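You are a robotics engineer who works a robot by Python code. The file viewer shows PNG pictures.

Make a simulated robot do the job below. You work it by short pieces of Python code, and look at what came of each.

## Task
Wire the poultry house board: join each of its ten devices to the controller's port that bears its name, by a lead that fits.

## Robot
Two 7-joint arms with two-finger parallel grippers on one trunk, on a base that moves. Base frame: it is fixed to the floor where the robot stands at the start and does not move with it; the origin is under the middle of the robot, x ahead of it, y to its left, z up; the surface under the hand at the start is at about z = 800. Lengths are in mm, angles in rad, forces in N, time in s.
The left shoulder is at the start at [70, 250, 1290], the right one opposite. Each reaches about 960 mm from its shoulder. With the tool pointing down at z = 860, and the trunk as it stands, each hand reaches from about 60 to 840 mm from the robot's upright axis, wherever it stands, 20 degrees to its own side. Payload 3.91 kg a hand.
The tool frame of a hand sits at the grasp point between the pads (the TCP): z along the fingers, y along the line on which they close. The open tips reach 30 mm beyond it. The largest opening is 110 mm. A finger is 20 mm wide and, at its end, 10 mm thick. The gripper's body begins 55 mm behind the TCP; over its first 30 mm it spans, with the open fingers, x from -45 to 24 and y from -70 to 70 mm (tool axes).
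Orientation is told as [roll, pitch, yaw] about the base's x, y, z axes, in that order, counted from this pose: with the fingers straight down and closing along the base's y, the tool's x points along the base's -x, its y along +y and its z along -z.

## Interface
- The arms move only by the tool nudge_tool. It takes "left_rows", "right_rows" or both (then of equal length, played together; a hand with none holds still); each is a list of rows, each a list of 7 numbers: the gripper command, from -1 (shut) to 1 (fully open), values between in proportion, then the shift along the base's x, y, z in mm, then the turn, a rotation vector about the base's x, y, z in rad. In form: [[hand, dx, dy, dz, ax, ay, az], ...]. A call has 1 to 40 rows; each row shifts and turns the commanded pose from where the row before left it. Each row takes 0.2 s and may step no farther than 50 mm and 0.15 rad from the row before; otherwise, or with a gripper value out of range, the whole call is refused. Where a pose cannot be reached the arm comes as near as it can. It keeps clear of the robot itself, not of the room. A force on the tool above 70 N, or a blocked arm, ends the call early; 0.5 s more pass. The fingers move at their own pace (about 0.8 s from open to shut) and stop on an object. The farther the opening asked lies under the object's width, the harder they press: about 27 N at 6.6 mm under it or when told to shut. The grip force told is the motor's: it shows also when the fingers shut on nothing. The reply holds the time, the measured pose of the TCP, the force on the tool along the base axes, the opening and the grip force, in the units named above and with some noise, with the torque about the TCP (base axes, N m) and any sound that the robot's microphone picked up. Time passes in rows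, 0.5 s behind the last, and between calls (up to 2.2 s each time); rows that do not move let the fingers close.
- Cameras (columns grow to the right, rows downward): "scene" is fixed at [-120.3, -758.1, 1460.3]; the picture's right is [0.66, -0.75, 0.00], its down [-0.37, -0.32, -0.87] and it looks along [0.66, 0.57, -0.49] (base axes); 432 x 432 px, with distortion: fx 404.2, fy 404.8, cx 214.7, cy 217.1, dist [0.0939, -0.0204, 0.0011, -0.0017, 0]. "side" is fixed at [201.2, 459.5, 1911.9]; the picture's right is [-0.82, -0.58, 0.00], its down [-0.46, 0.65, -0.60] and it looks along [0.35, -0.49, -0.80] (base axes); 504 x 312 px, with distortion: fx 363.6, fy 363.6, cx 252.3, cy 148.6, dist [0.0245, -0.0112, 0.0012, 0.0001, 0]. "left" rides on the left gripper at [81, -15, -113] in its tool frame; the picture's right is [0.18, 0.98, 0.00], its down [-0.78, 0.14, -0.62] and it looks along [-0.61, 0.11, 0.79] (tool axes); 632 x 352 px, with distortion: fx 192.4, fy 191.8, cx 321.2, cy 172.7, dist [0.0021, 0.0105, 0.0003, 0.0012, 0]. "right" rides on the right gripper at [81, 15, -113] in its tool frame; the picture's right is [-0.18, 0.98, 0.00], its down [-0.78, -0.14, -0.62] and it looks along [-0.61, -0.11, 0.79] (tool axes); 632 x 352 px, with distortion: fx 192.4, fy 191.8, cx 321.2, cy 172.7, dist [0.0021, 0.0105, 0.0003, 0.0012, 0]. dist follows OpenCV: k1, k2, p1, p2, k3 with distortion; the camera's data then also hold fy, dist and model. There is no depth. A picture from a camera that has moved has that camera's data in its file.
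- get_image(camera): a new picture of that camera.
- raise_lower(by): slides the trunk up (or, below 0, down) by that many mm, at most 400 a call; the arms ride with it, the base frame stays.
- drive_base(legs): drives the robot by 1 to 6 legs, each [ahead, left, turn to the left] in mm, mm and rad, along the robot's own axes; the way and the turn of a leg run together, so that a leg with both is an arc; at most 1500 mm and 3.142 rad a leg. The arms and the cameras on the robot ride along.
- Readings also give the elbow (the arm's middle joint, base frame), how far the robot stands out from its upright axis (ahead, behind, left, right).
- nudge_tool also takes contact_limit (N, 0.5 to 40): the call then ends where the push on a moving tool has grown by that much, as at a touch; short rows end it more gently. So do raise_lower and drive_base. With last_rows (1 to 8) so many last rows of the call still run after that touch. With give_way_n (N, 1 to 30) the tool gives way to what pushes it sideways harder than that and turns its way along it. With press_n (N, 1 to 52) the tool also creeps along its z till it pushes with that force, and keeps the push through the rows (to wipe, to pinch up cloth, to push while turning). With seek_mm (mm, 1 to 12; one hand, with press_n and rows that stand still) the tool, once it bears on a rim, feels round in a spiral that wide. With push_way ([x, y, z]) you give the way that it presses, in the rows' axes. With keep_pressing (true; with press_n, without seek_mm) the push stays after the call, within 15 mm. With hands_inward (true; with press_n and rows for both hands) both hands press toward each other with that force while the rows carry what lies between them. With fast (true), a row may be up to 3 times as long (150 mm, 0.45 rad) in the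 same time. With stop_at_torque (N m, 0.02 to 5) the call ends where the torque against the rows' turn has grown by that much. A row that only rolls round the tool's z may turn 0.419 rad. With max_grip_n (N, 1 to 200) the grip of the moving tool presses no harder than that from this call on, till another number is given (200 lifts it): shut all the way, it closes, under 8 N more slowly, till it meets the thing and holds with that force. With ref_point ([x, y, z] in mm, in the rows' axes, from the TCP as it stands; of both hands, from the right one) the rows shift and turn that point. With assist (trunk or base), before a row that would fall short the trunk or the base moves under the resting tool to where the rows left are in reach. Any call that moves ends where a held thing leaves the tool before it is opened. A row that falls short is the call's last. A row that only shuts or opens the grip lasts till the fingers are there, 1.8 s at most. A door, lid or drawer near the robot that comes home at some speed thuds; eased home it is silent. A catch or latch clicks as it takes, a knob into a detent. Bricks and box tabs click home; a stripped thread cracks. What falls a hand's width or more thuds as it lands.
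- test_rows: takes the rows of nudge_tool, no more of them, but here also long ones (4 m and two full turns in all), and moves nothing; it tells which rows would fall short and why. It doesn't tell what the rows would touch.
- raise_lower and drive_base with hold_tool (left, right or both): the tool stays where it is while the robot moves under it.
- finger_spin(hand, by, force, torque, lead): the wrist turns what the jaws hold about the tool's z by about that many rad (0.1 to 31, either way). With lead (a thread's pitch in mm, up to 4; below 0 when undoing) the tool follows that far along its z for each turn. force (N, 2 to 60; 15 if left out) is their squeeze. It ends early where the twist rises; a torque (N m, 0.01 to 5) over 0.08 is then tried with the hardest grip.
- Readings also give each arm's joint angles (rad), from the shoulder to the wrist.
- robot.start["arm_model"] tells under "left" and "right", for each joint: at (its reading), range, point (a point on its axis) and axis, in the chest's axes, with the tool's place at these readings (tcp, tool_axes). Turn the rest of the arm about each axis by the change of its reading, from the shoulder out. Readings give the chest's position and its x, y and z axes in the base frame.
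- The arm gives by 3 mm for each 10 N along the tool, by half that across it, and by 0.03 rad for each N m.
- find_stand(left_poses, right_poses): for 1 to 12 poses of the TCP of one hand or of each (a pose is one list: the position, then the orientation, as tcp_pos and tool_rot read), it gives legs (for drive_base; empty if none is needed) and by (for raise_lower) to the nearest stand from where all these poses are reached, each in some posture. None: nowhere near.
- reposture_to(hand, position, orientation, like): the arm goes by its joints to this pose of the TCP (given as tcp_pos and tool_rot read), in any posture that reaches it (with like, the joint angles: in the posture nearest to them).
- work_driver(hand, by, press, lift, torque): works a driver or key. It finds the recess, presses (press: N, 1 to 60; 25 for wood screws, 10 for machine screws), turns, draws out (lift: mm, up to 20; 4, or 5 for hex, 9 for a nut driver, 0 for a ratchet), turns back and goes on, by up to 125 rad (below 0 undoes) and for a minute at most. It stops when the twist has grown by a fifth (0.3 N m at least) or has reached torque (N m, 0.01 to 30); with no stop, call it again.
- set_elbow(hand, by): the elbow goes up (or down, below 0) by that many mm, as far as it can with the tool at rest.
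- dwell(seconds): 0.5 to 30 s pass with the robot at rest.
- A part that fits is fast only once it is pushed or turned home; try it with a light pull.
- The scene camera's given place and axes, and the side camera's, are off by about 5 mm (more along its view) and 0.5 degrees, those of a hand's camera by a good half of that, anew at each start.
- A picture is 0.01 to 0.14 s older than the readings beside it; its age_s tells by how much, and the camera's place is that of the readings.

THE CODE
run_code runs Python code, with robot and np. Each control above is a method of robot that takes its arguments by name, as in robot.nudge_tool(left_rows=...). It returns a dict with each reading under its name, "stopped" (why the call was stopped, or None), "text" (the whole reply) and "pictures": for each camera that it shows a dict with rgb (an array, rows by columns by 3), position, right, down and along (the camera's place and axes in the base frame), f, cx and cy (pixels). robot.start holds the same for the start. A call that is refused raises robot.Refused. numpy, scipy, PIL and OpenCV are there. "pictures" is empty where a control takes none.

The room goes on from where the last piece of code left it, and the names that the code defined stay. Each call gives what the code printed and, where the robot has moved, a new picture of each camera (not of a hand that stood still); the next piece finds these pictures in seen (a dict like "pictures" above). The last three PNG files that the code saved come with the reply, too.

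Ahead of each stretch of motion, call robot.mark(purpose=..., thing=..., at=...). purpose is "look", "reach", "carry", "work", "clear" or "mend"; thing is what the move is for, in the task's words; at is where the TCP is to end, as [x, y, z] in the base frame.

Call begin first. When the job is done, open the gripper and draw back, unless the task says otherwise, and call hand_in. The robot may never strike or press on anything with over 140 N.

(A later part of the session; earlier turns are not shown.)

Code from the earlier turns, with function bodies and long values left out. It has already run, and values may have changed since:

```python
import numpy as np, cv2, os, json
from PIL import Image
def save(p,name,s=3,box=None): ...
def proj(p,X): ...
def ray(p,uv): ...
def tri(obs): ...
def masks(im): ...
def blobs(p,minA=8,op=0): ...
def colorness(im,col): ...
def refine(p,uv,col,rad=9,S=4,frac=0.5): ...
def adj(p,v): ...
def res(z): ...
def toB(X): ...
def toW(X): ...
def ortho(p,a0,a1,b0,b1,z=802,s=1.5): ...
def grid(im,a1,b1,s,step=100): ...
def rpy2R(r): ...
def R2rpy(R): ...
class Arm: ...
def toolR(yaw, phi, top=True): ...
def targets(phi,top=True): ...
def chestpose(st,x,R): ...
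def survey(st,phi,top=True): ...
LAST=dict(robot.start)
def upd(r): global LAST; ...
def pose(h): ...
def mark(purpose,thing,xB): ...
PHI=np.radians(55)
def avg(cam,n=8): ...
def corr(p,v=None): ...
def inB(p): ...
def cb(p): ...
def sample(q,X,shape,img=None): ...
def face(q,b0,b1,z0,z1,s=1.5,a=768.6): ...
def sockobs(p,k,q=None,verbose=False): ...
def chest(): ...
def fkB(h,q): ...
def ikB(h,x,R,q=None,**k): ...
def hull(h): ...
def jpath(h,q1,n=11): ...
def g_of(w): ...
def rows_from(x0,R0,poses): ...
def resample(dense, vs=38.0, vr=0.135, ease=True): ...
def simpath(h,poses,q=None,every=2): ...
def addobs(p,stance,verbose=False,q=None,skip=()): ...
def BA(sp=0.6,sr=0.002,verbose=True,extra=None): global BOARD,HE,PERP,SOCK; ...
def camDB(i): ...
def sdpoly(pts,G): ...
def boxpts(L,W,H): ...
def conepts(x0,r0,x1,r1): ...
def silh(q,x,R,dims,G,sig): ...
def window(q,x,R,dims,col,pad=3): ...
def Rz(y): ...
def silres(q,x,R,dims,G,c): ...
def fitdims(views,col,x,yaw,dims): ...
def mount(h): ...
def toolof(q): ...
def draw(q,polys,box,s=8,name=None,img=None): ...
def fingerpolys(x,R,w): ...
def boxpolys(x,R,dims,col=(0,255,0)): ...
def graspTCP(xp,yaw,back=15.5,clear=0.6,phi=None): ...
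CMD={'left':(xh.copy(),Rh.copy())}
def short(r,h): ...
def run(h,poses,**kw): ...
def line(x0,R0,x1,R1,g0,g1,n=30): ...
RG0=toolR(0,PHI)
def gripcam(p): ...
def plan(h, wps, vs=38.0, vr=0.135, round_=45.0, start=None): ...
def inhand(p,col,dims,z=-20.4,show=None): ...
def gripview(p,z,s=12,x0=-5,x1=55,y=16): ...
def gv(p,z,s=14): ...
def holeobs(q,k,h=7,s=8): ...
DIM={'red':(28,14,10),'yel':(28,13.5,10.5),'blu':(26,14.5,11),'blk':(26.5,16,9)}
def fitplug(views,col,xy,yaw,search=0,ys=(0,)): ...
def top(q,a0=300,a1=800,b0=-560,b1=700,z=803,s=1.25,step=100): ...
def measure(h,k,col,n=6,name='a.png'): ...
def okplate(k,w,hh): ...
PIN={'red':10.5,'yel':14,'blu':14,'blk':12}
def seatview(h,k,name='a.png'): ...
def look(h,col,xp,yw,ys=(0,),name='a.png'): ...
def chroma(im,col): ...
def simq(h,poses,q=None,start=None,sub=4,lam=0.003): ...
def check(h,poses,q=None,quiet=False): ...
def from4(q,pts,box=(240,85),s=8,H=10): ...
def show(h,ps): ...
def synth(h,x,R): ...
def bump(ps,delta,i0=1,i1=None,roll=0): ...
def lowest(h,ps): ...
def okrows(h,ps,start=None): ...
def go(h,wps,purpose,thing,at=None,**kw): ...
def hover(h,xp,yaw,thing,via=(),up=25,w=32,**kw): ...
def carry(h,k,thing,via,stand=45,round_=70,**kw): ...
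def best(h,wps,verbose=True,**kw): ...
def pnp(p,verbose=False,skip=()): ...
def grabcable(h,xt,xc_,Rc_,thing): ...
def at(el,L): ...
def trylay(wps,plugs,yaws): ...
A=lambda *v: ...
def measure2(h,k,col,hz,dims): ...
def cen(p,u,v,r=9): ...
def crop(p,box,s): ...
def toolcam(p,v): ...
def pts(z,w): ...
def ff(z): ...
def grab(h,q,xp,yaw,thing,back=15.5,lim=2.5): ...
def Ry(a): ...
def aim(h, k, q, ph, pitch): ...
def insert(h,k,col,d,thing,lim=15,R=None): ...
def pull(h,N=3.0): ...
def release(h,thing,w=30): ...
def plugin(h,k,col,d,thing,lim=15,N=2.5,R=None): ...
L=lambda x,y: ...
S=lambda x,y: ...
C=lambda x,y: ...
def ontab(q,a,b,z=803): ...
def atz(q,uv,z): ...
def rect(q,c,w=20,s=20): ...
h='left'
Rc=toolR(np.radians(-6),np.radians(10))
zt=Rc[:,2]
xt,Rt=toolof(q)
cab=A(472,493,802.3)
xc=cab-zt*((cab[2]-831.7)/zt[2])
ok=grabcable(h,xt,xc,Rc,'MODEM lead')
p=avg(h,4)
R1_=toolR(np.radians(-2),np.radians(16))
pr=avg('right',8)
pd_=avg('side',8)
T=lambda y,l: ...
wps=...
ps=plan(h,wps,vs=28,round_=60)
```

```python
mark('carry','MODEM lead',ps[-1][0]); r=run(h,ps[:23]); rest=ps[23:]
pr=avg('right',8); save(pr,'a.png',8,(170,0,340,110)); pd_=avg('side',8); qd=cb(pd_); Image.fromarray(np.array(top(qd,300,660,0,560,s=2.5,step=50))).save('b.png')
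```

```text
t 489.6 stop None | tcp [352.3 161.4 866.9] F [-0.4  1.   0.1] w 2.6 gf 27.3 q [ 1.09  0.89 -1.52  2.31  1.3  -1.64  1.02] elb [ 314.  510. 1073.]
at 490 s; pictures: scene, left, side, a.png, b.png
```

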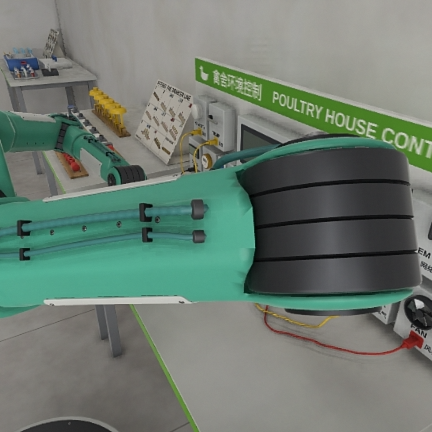

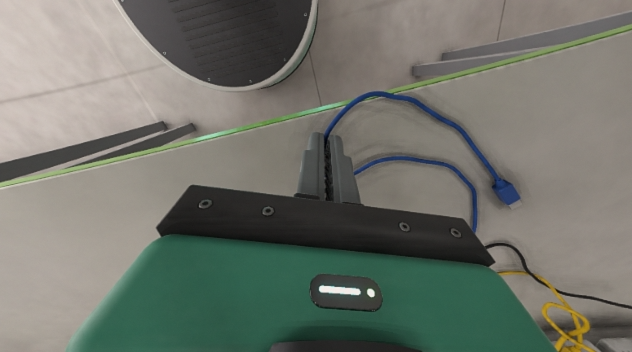

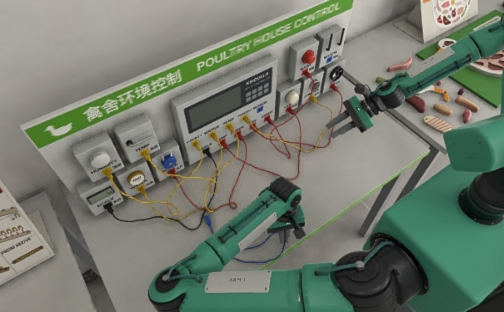

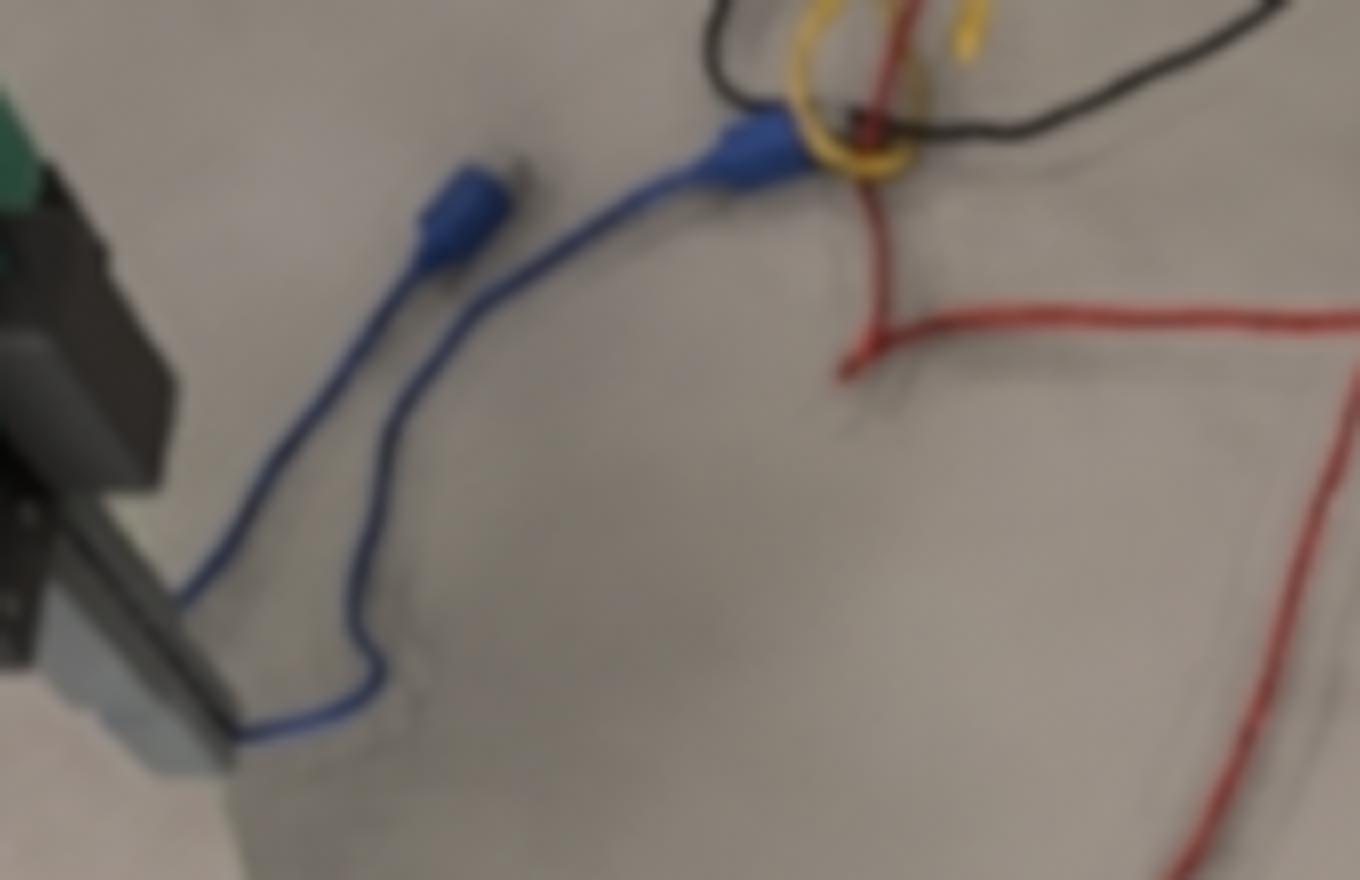

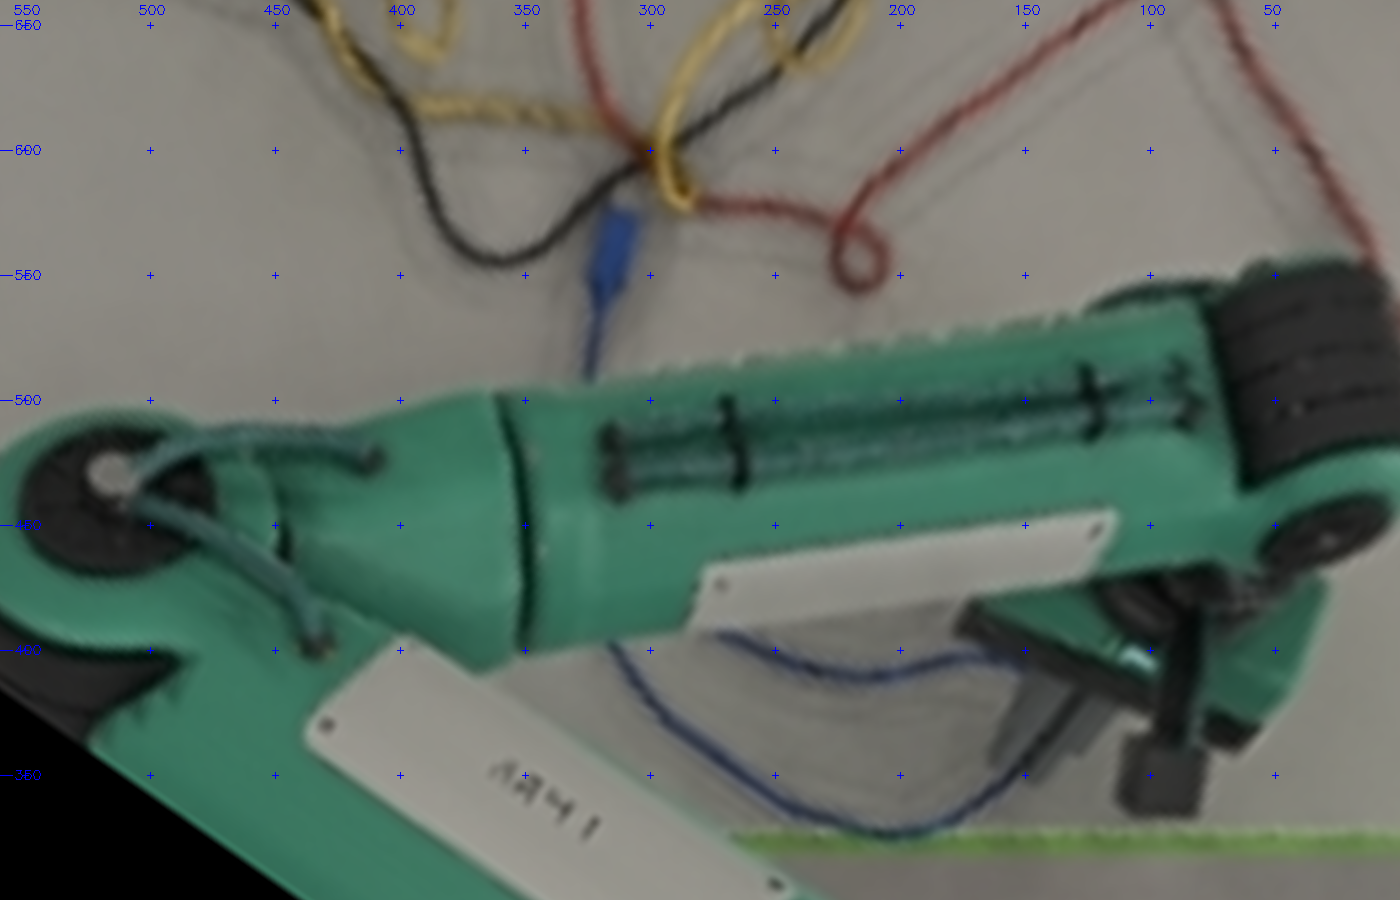

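```python
r=run(h,rest)
pr=avg('right',8); qr=pnp(pr); save(pr,'a.png',8,(170,0,340,130)); pl=avg('left',8); ql=pnp(pl)
ims=[np.array(top(q_,300,620,-60,400,s=2.5,step=50)) for q_ in (qr,ql)]; Image.fromarray(np.vstack(ims)).save('b.png')
```

```text
t 491.8 stop None | tcp [397.3  -0.8 846.5] F [-0.1 -0.6 -1.2] w 2.6 gf 26.9 q [ 1.08  0.44 -1.5   2.02  1.28 -1.66  1.42] elb [ 402.  364. 1024.]
at 492 s; pictures: scene, left, side, a.png, b.png
```

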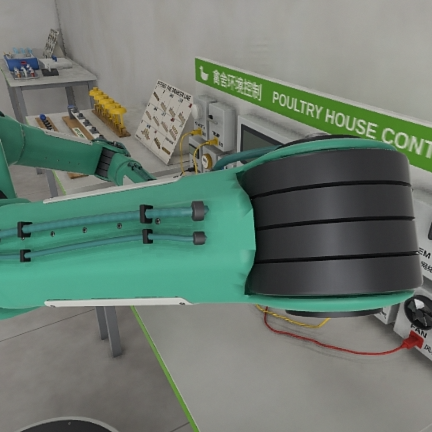

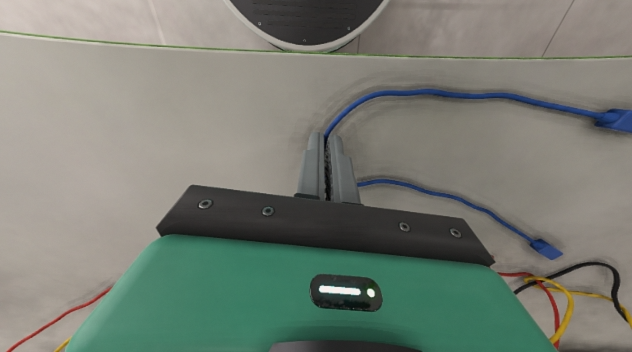

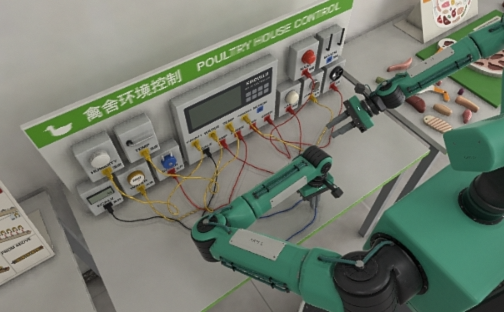

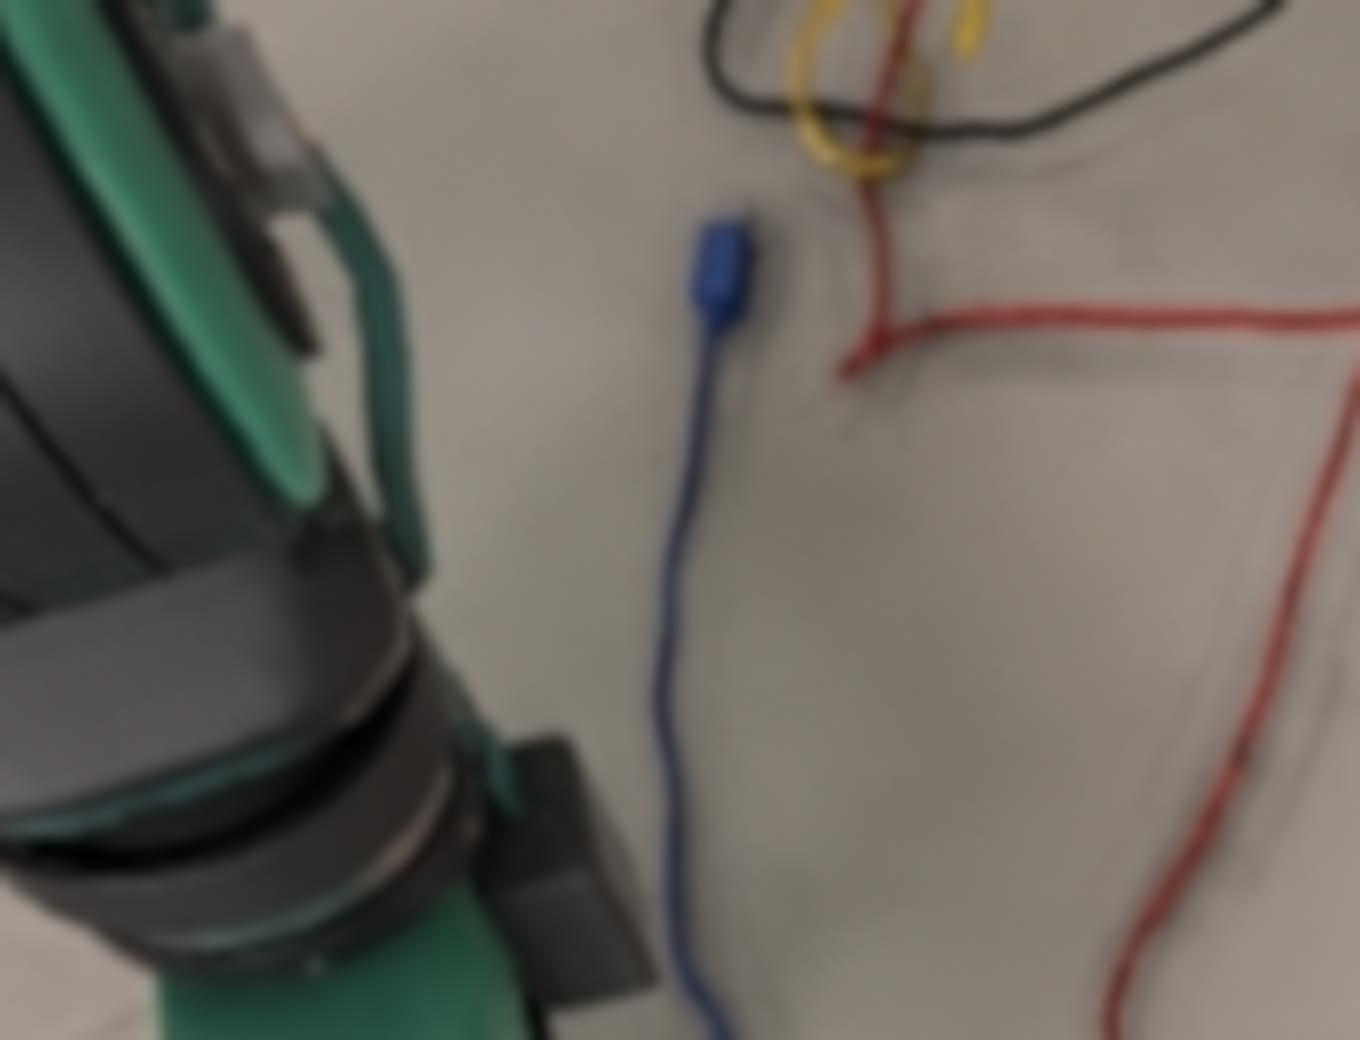

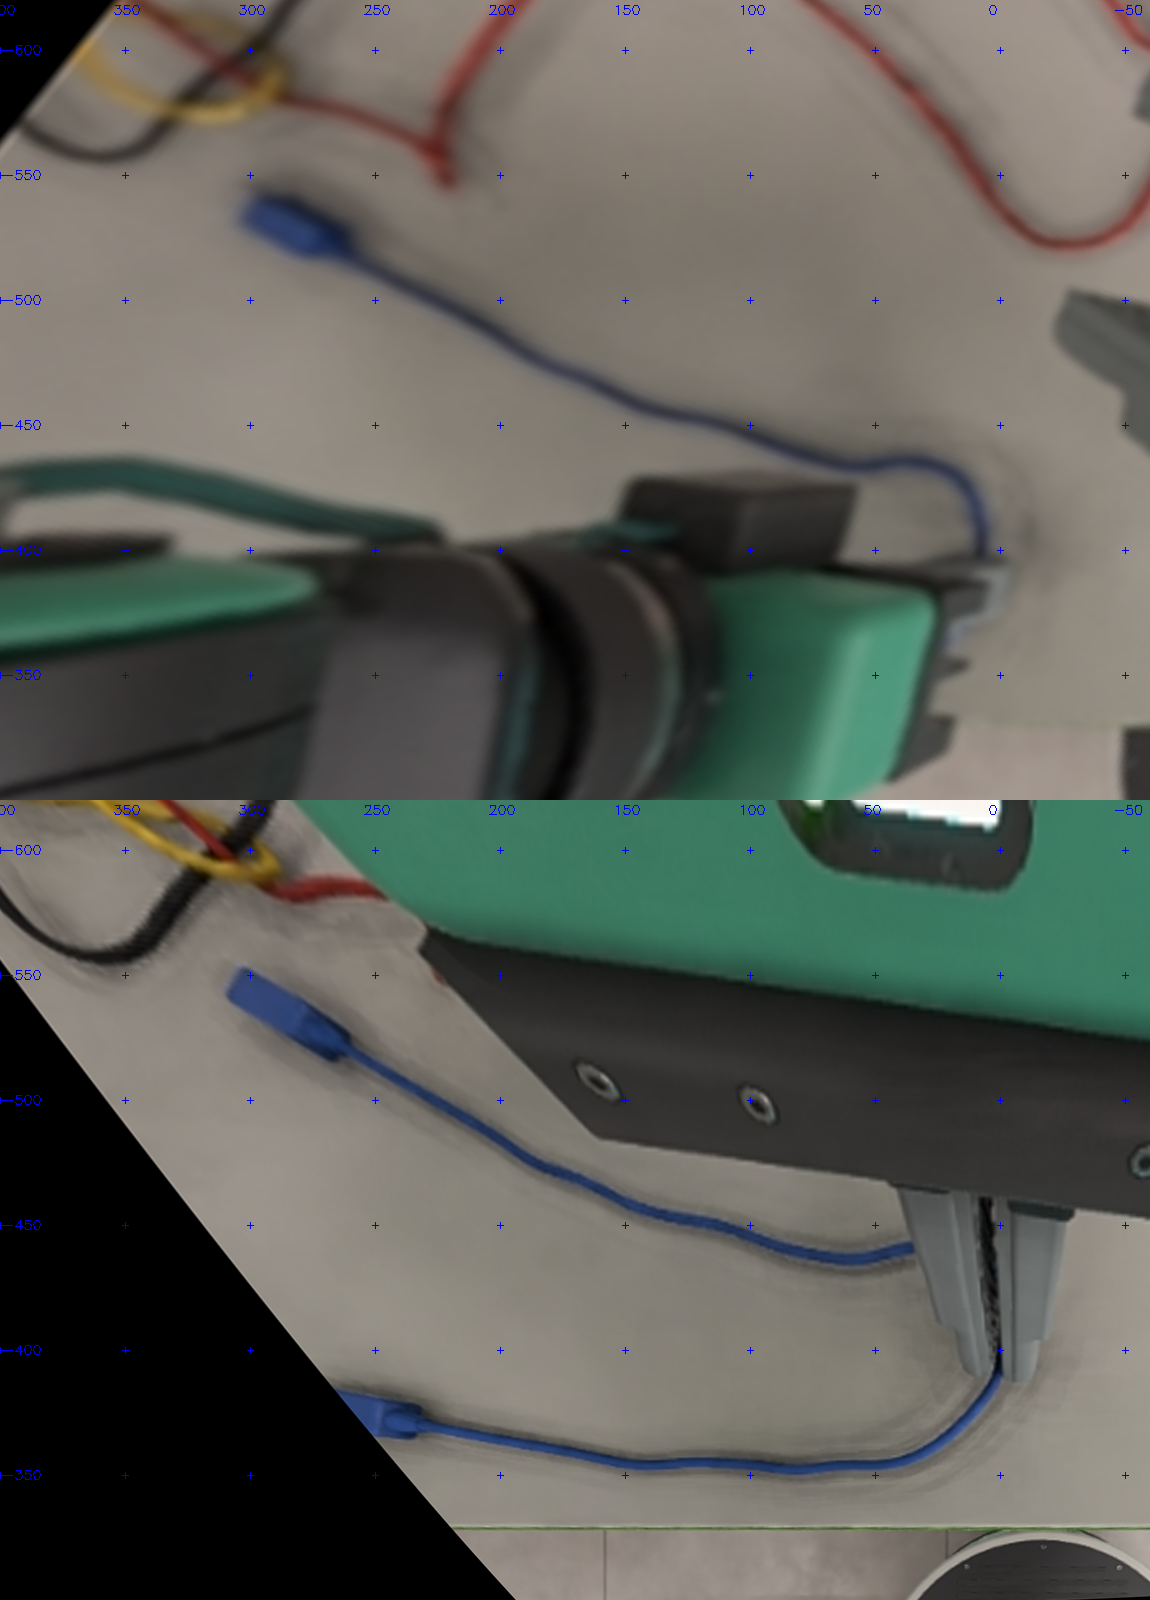

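```python
h='left'; R0=CMD[h][1]
r=run(h,plan(h,[(A(425,-42,835),R0,None)],vs=20))
mark('clear','MODEM lead',A(380,480,1020))
ps=[(CMD[h][0],R0,g_of(22))]+plan(h,[(A(422,-36,905),R0,g_of(22)),(A(385,250,985),T(140,10),g_of(40)),(A(380,480,1020),T(90,3),g_of(40))],vs=40,round_=30,start=(CMD[h][0],R0,g_of(22)))
if check(h,ps): r=run(h,ps)
pr=avg('right',12); qr=pnp(pr,True); pd_=avg('side',12); qd=cb(pd_); pl=avg('left',8); ql=pnp(pl)
ims=[np.array(top(q_,300,620,-80,360,s=2,step=50)) for q_ in (qr,qd,ql)]; Image.fromarray(np.hstack(ims[:2])).save('b.png')
```

```text
t 493.1 stop None | tcp [424.3 -43.3 836.1] F [-0.2 -0.6 -1. ] w 2.6 gf 26.3 q [ 1.08  0.33 -1.5   1.86  1.27 -1.65  1.38] elb [ 415.  321. 1020.]
rows 18 min margin 0.16 max err 0.0 max dq 0.26 elbow z min 1018 end q [ 1.25  1.74 -1.25  2.16  1.57 -1.57 -1.14] elbow [  36.  608. 1219.] | every row is in reach
t 498.0 stop None | tcp [ 380.1  480.8 1019.8] F [ 0.4 -0.1 -0.5] w 40.1 gf 0.0 q [ 1.27  1.74 -1.27  2.16  1.56 -1.57 -1.13] elb [  33.  609. 1216.]
pnp [] [] [-0.659  0.637 -0.232  0.     0.     0.   ]  cam-reading [ 0.7  0.3 -1.1]
at 498 s; pictures: scene, left, side, b.png
```

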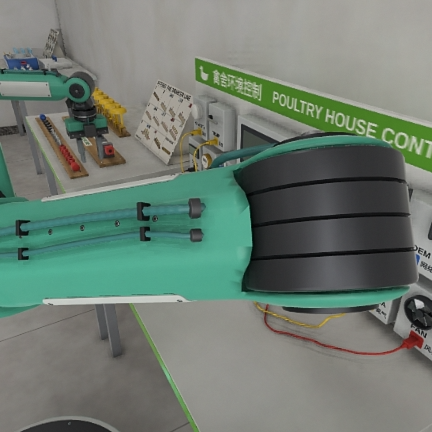

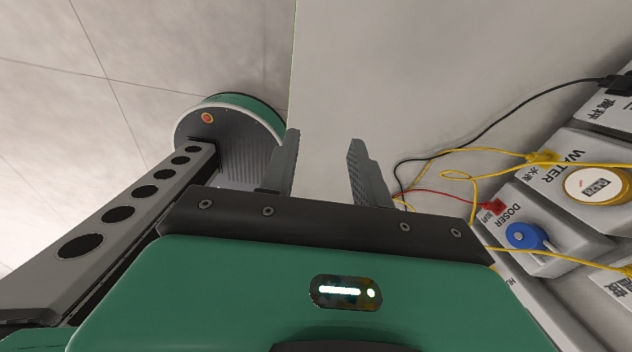

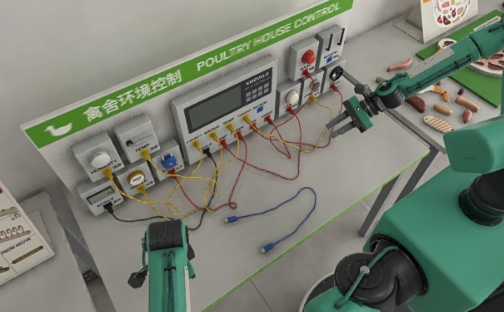

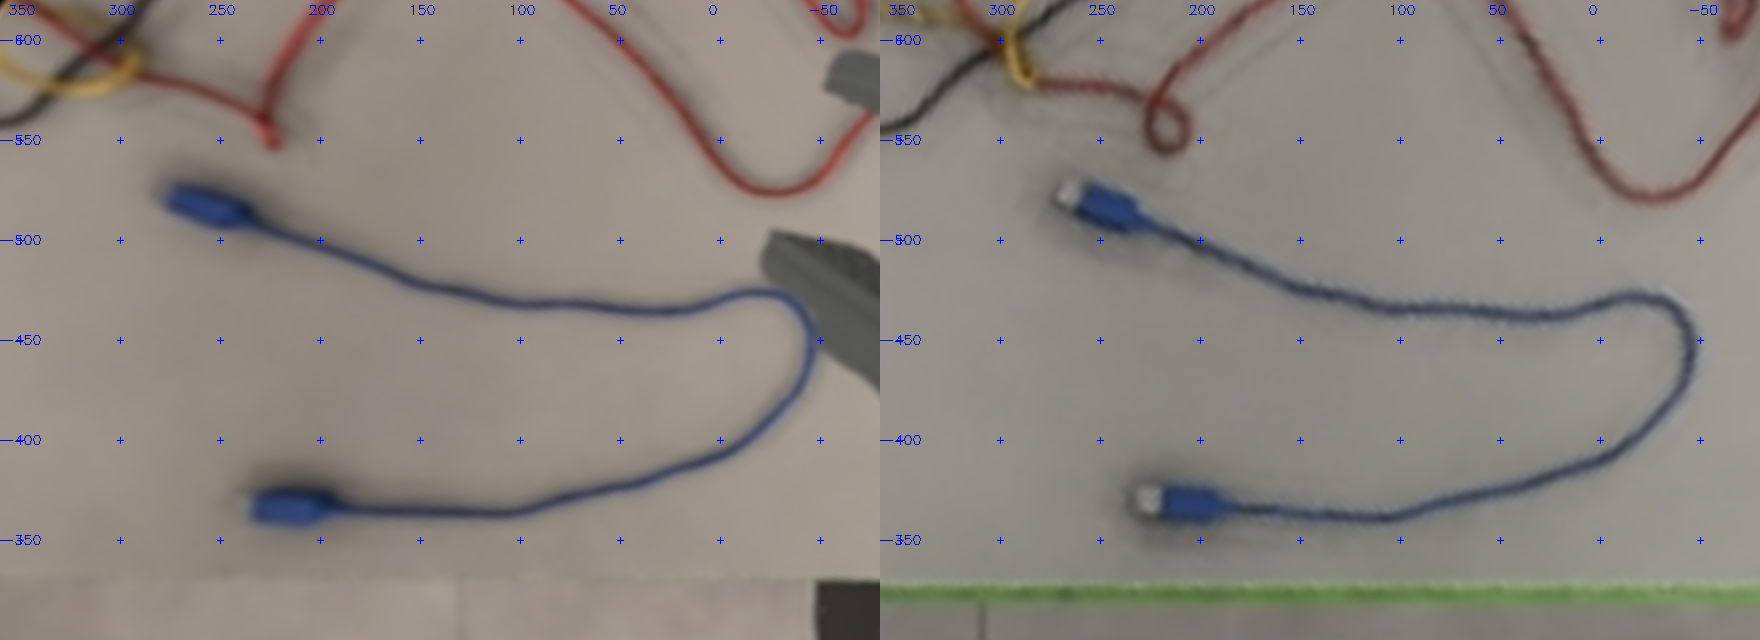

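```python
DIM['blu']=(26,14,10); PIN['blu']=12.5; h='right'
Bb=fitplug([qd,qr],'blu',(520,260),np.radians(67)); Ba=fitplug([qd,qr],'blu',(368,220),np.radians(87))
for n,v in(('Bb',Bb),('Ba',Ba)): print(n,v[0].round(1),round(np.degrees(v[1]),1),round(v[2],3))
xp,yw=Bb[0],Bb[1]
r=hover(h,xp,yw,'MODEM lead',via=[(A(495,170,900),toolR(yw,PHI),None)],round_=60)
if r is not None: q,xp,yw=look(h,'blu',xp,yw)
```

```text
Bb [519.9 261.  805.8] 69.0 0.138
Ba [368.2 220.3 805.8] 86.6 0.125
pitch 0 cost 2.42
rows 13 min margin 0.10 max err 0.0 max dq 0.10 elbow z min 1142 end q [ 1.45 -0.08 -2.08  1.54  0.27 -0.41 -1.7 ] elbow [ 466. -239. 1142.] | every row is in reach
t 501.9 stop None | tcp [505.  228.7 851.4] F [0.5 0.1 0.2] w 31.4 gf 0.1 q [ 1.46 -0.08 -2.08  1.55  0.26 -0.42 -1.7 ] elb [ 467. -245. 1143.]
pnp [] [] [-0.011  0.892  0.642  0.     0.    -0.   ]  cam-reading [ 0.3  0.4 -0.3]
plug [519.4 259.9 805.8] yaw 68.8 fit 0.116 tool [505.4 229.1 851.1]
at 502 s; pictures: scene, right, side, a.png
```

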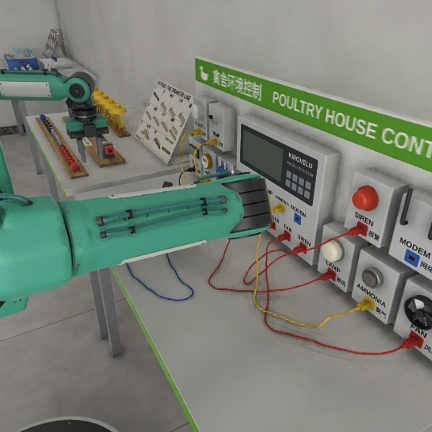

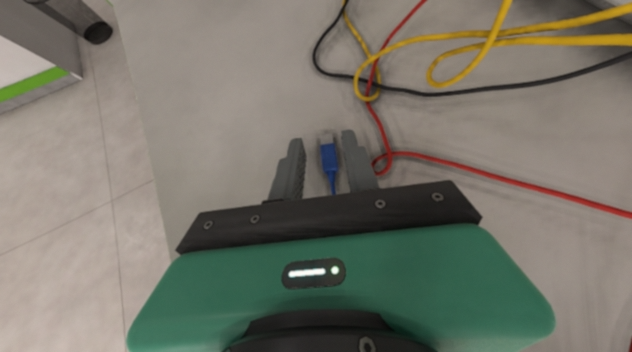

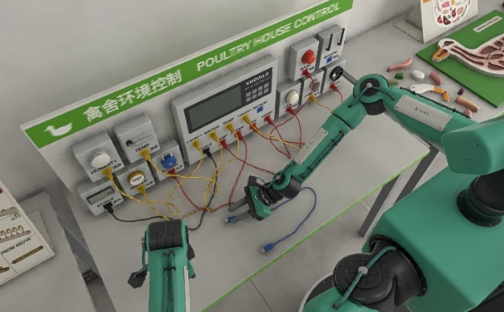

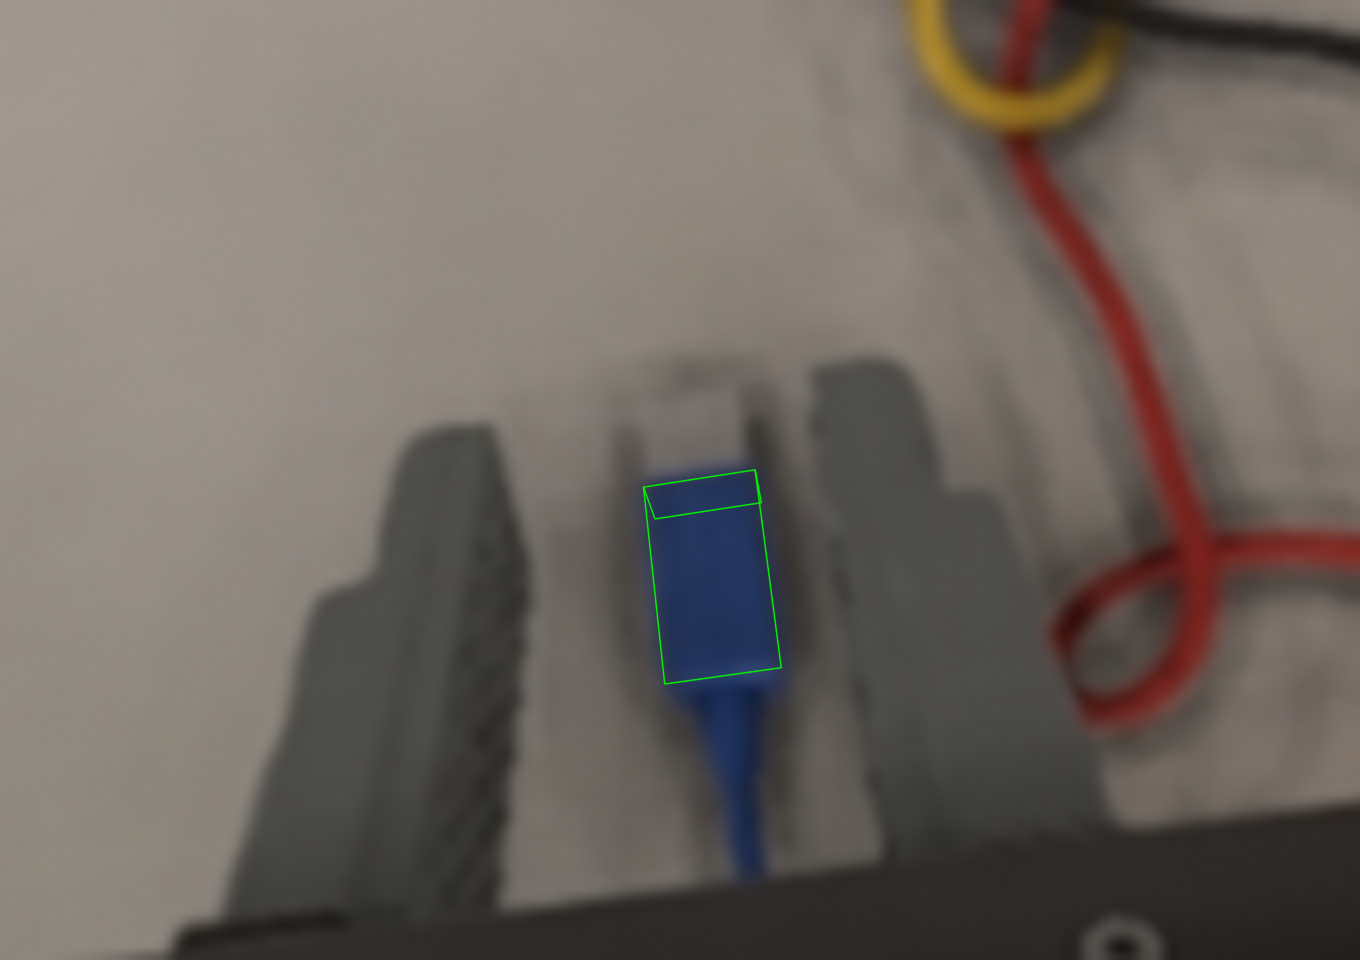

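```python
ok=grab(h,q,xp,yw,'MODEM lead',back=16.0); print(ok,LAST['right_grip_width'])
if ok:
    k='cMOD'; x0,R0=CMD[h]
    r=carry(h,k,'MODEM lead',via=[(x0+[0,-8,75],R0,None),(A(565,70,965),toolR(np.radians(30),PHI),None),(A(630,-44,962),RG0,None)],stand=45,round_=60)
    if r is not None: d,q=measure(h,k,'blu')
```

```text
grab correction [ 1.4 -1.7  0. ] turn 0.2 deg down -26.5
t 504.3 stop stopped in row 8 (right hand): the force on the tool changed by as much as was asked; the commanded pose now lies on the row's line, as far along as the tool got | tcp [508.2 227.6 826.4] F [-0.5 -0.5  1. ] w 31.4 gf 0.0 q [ 1.4  -0.08 -2.09  1.51  0.22 -0.4  -1.7 ] elb [ 461. -242. 1115.]
   >> stopped in row 8 (right hand): the force on the tool changed by as much as was asked; the commanded pose now lies on the row's line, as far along as the tool got
t 504.8 stop None | tcp [507.9 227.9 826.4] F [0.1 0.4 0.7] w 14.0 gf 26.6 q [ 1.4  -0.08 -2.09  1.51  0.22 -0.4  -1.7 ] elb [ 464. -240. 1120.]
True 14.0
rows 14 min margin 0.33 max err 0.0 max dq 0.14 elbow z min 1139 end q [ 1.61  0.28 -1.96  1.71  0.52 -1.23 -1.33] elbow [ 461. -382. 1203.] | every row is in reach
t 508.0 stop None | tcp [688.  -46.3 951.4] F [-0.6 -0.   0.9] w 14.0 gf 27.2 q [ 1.6   0.28 -1.96  1.71  0.51 -1.24 -1.33] elb [ 461. -389. 1199.]
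pnp ['cMOD'] [] [ 1.127  0.645  0.929  0.    -0.001 -0.   ] max px 0.01 cam-reading [ 0.7 -0.2  0.4]
in hand [ 34.96  -0.67 -18.4 ] w 15.4 | tool [688.7 -46.5 951.8] rot err [ 0.004 -0.003  0.003] | to go [44.53  0.6   1.19]
at 508 s; pictures: scene, right, side, a.png
```

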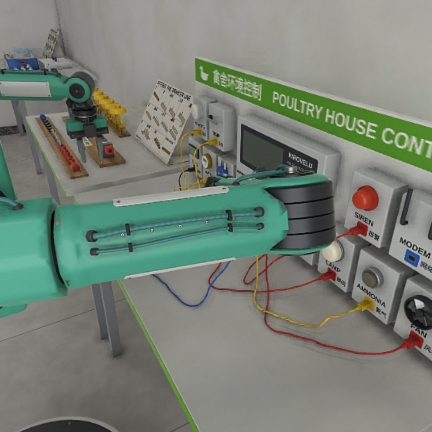

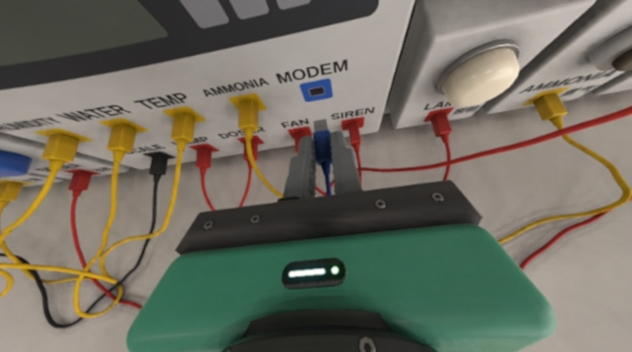

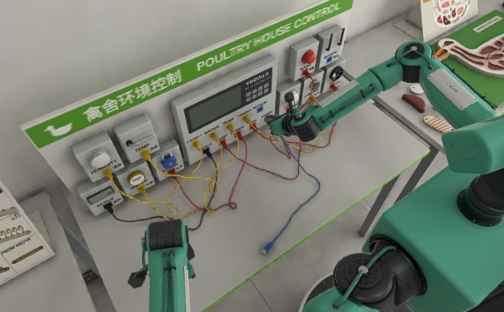

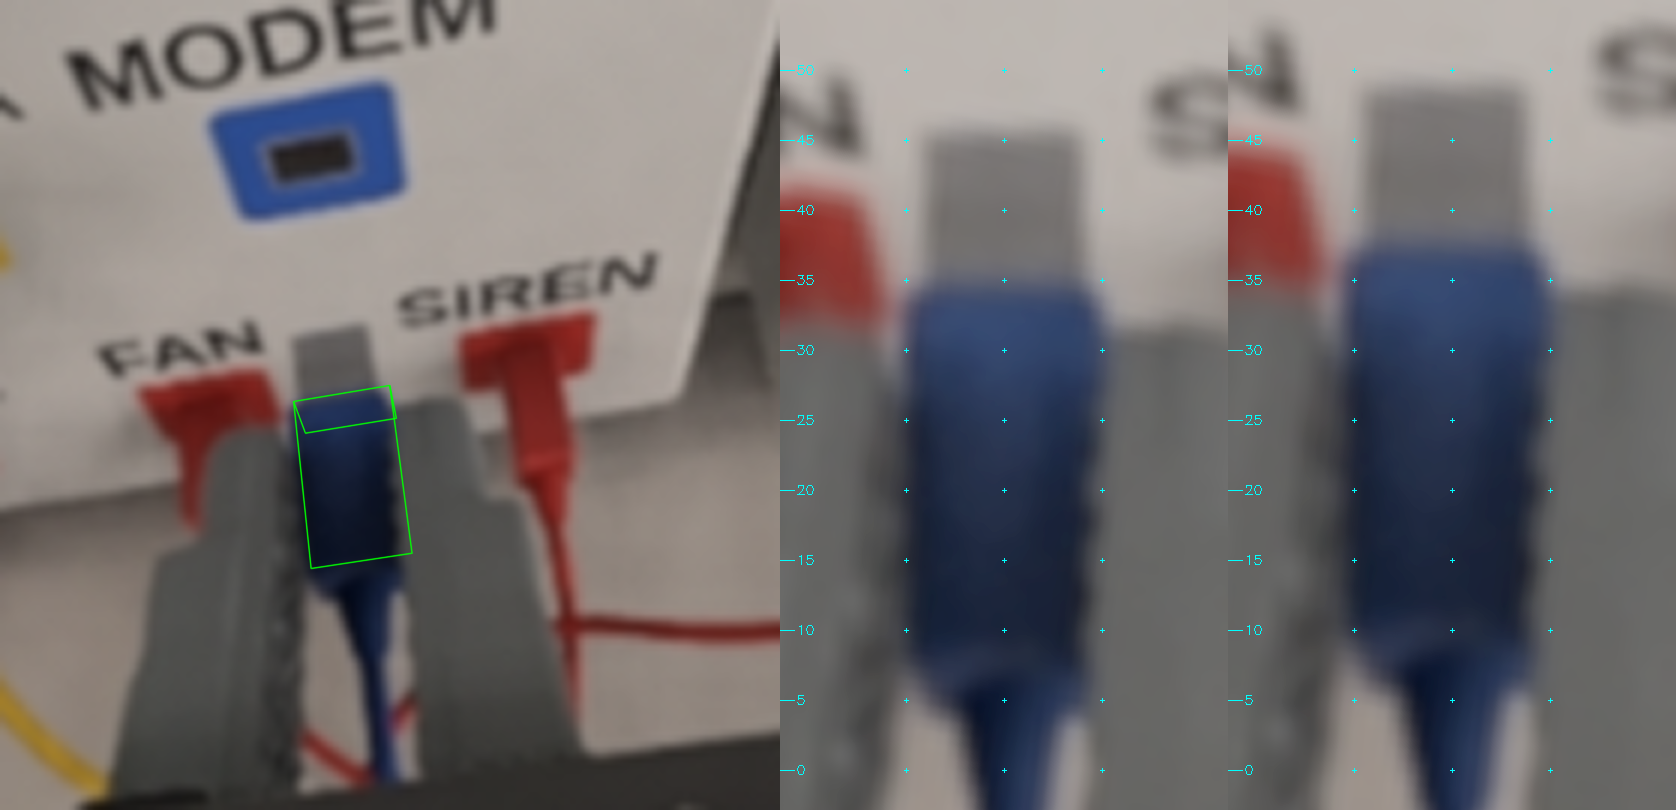

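```python
d,Ri=aim(h,k,q,A(35.0,0.05,-18.5),np.radians(1.5))
ok,q=plugin(h,k,'blu',d,'MODEM lead',R=Ri,N=2.8); print(ok)
```

```text
to go [44.02 -0.11  0.36]
t 511.1 stop stopped in row 10 (right hand): the force on the tool changed by as much as was asked; the commanded pose now lies on the row's line, as far along as the tool got | tcp [732.1 -46.4 951.7] F [-3.4 -0.8 -1. ] w 14.0 gf 27.2 q [ 1.59  0.26 -1.95  1.58  0.51 -1.15 -1.38] elb [ 463. -375. 1194.]
   >> heard: snap
   >> stopped in row 10 (right hand): the force on the tool changed by as much as was asked; the commanded pose now lies on the row's line, as far along as the tool got
went 44.1 of 44.0 snap
pnp [] [] [ 0.289 -0.078  1.108 -0.    -0.    -0.   ]  cam-reading [-0.3  0.1 -0.1]
tool [731.8 -46.3 951.6] rel socket [ 36.5  -0.2 -16.7]
t 511.8 stop None | tcp [731.9 -46.5 951.3] F [ 5.1  2.1 -0.2] w 14.0 gf 27.1 q [ 1.59  0.26 -1.95  1.58  0.5  -1.15 -1.38] elb [ 462. -375. 1193.]
   >> left_mean force: [0.0, 0.05, 0.46]
   >> right_mean force: [4.4, 0.75, -0.29]
pull 5.1 N, moved -0.2 of -3.0
True
at 512 s; pictures: scene, right, side, a.png
```

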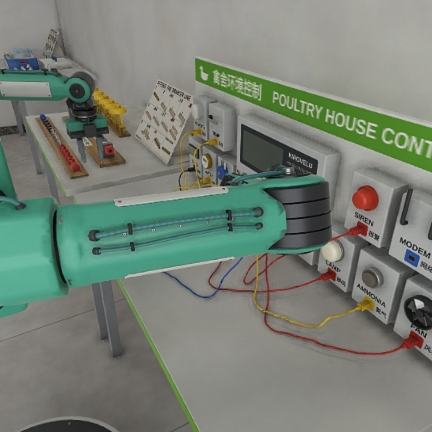

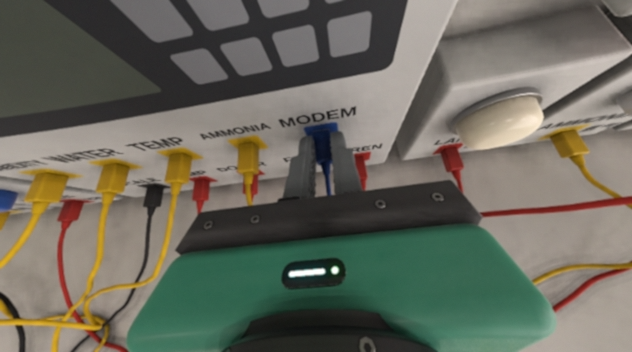

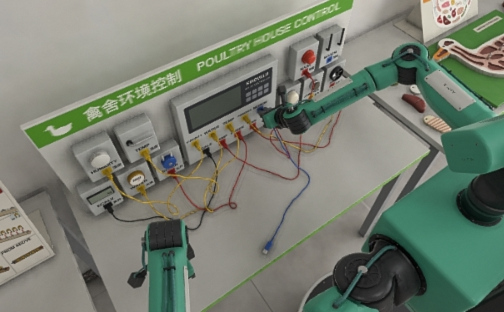

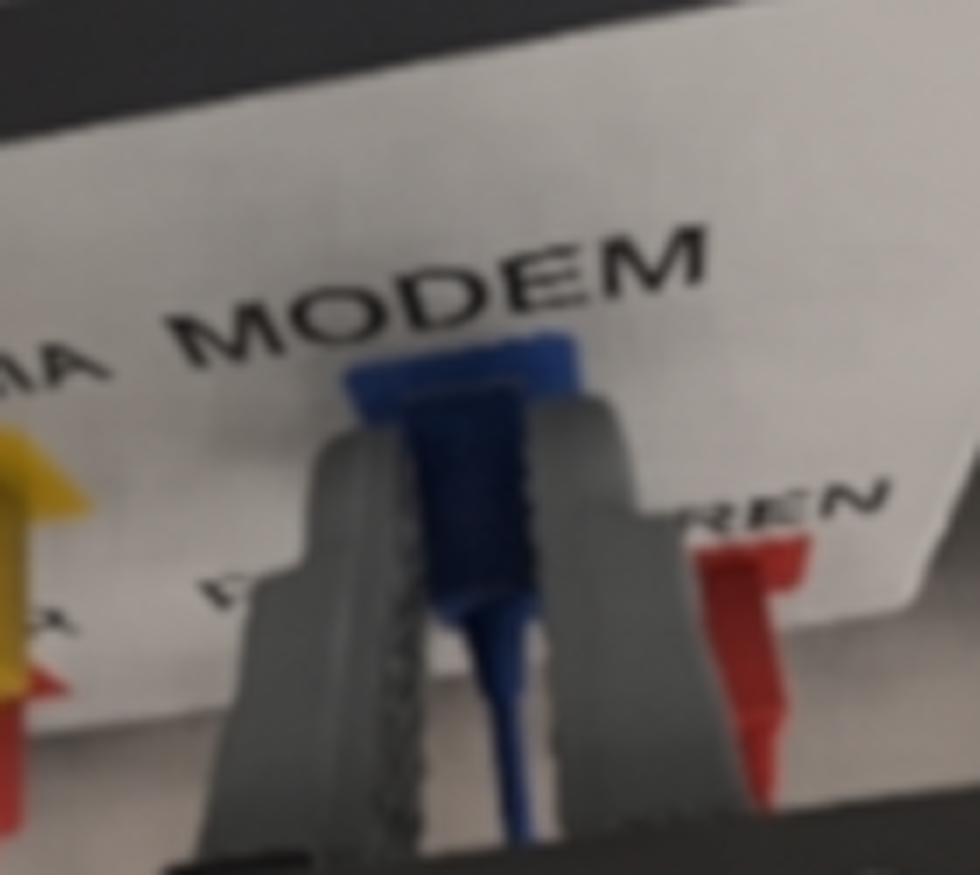

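```python
pd_=avg('side',12); qd=cb(pd_); Ba=fitplug([qd],'blu',(366,220),np.radians(100),ys=(-10,0,10)); print(Ba[0].round(1),np.degrees(Ba[1]),Ba[2])
release(h,'MODEM lead'); x0,R0=CMD[h]; xp,yw=Ba[0],Ba[1]
r=hover(h,xp,yw,'MODEM lead',via=[(x0+[-58,0,42],R0,None),(A(550,40,975),toolR(np.radians(40),PHI),None),(A(395,160,895),toolR(yw-0.1,PHI),None)],round_=60)
if r is not None: q,xp,yw=look(h,'blu',xp,yw)
```

```text
[365.9 214.6 805.8] 114.18559162426486 0.0957662720661622
t 512.6 stop None | tcp [731.6 -45.5 950.8] F [-0.7 -1.   0.1] w 29.9 gf 0.1 q [ 1.58  0.26 -1.95  1.58  0.5  -1.15 -1.38] elb [ 463. -376. 1194.]
rows 19 min margin 0.33 max err 0.0 max dq 0.12 elbow z min 1192 end q [ 1.59 -0.06 -2.24  1.67  0.16  0.21 -1.94] elbow [ 473. -247. 1192.] | every row is in reach
t 516.8 stop None | tcp [379.2 184.  849.6] F [-0.1  0.6 -0.4] w 30.9 gf 0.0 q [ 1.58 -0.06 -2.24  1.66  0.12  0.22 -1.9 ] elb [ 470. -251. 1188.]
pnp [] [] [ 0.196  0.208  1.222  0.    -0.    -0.   ]  cam-reading [ 0.  -0.1  0. ]
plug [366.  218.1 805.8] yaw 113.4 fit 0.132 tool [379.2 183.9 849.6]
at 517 s; pictures: scene, right, side, a.png
```

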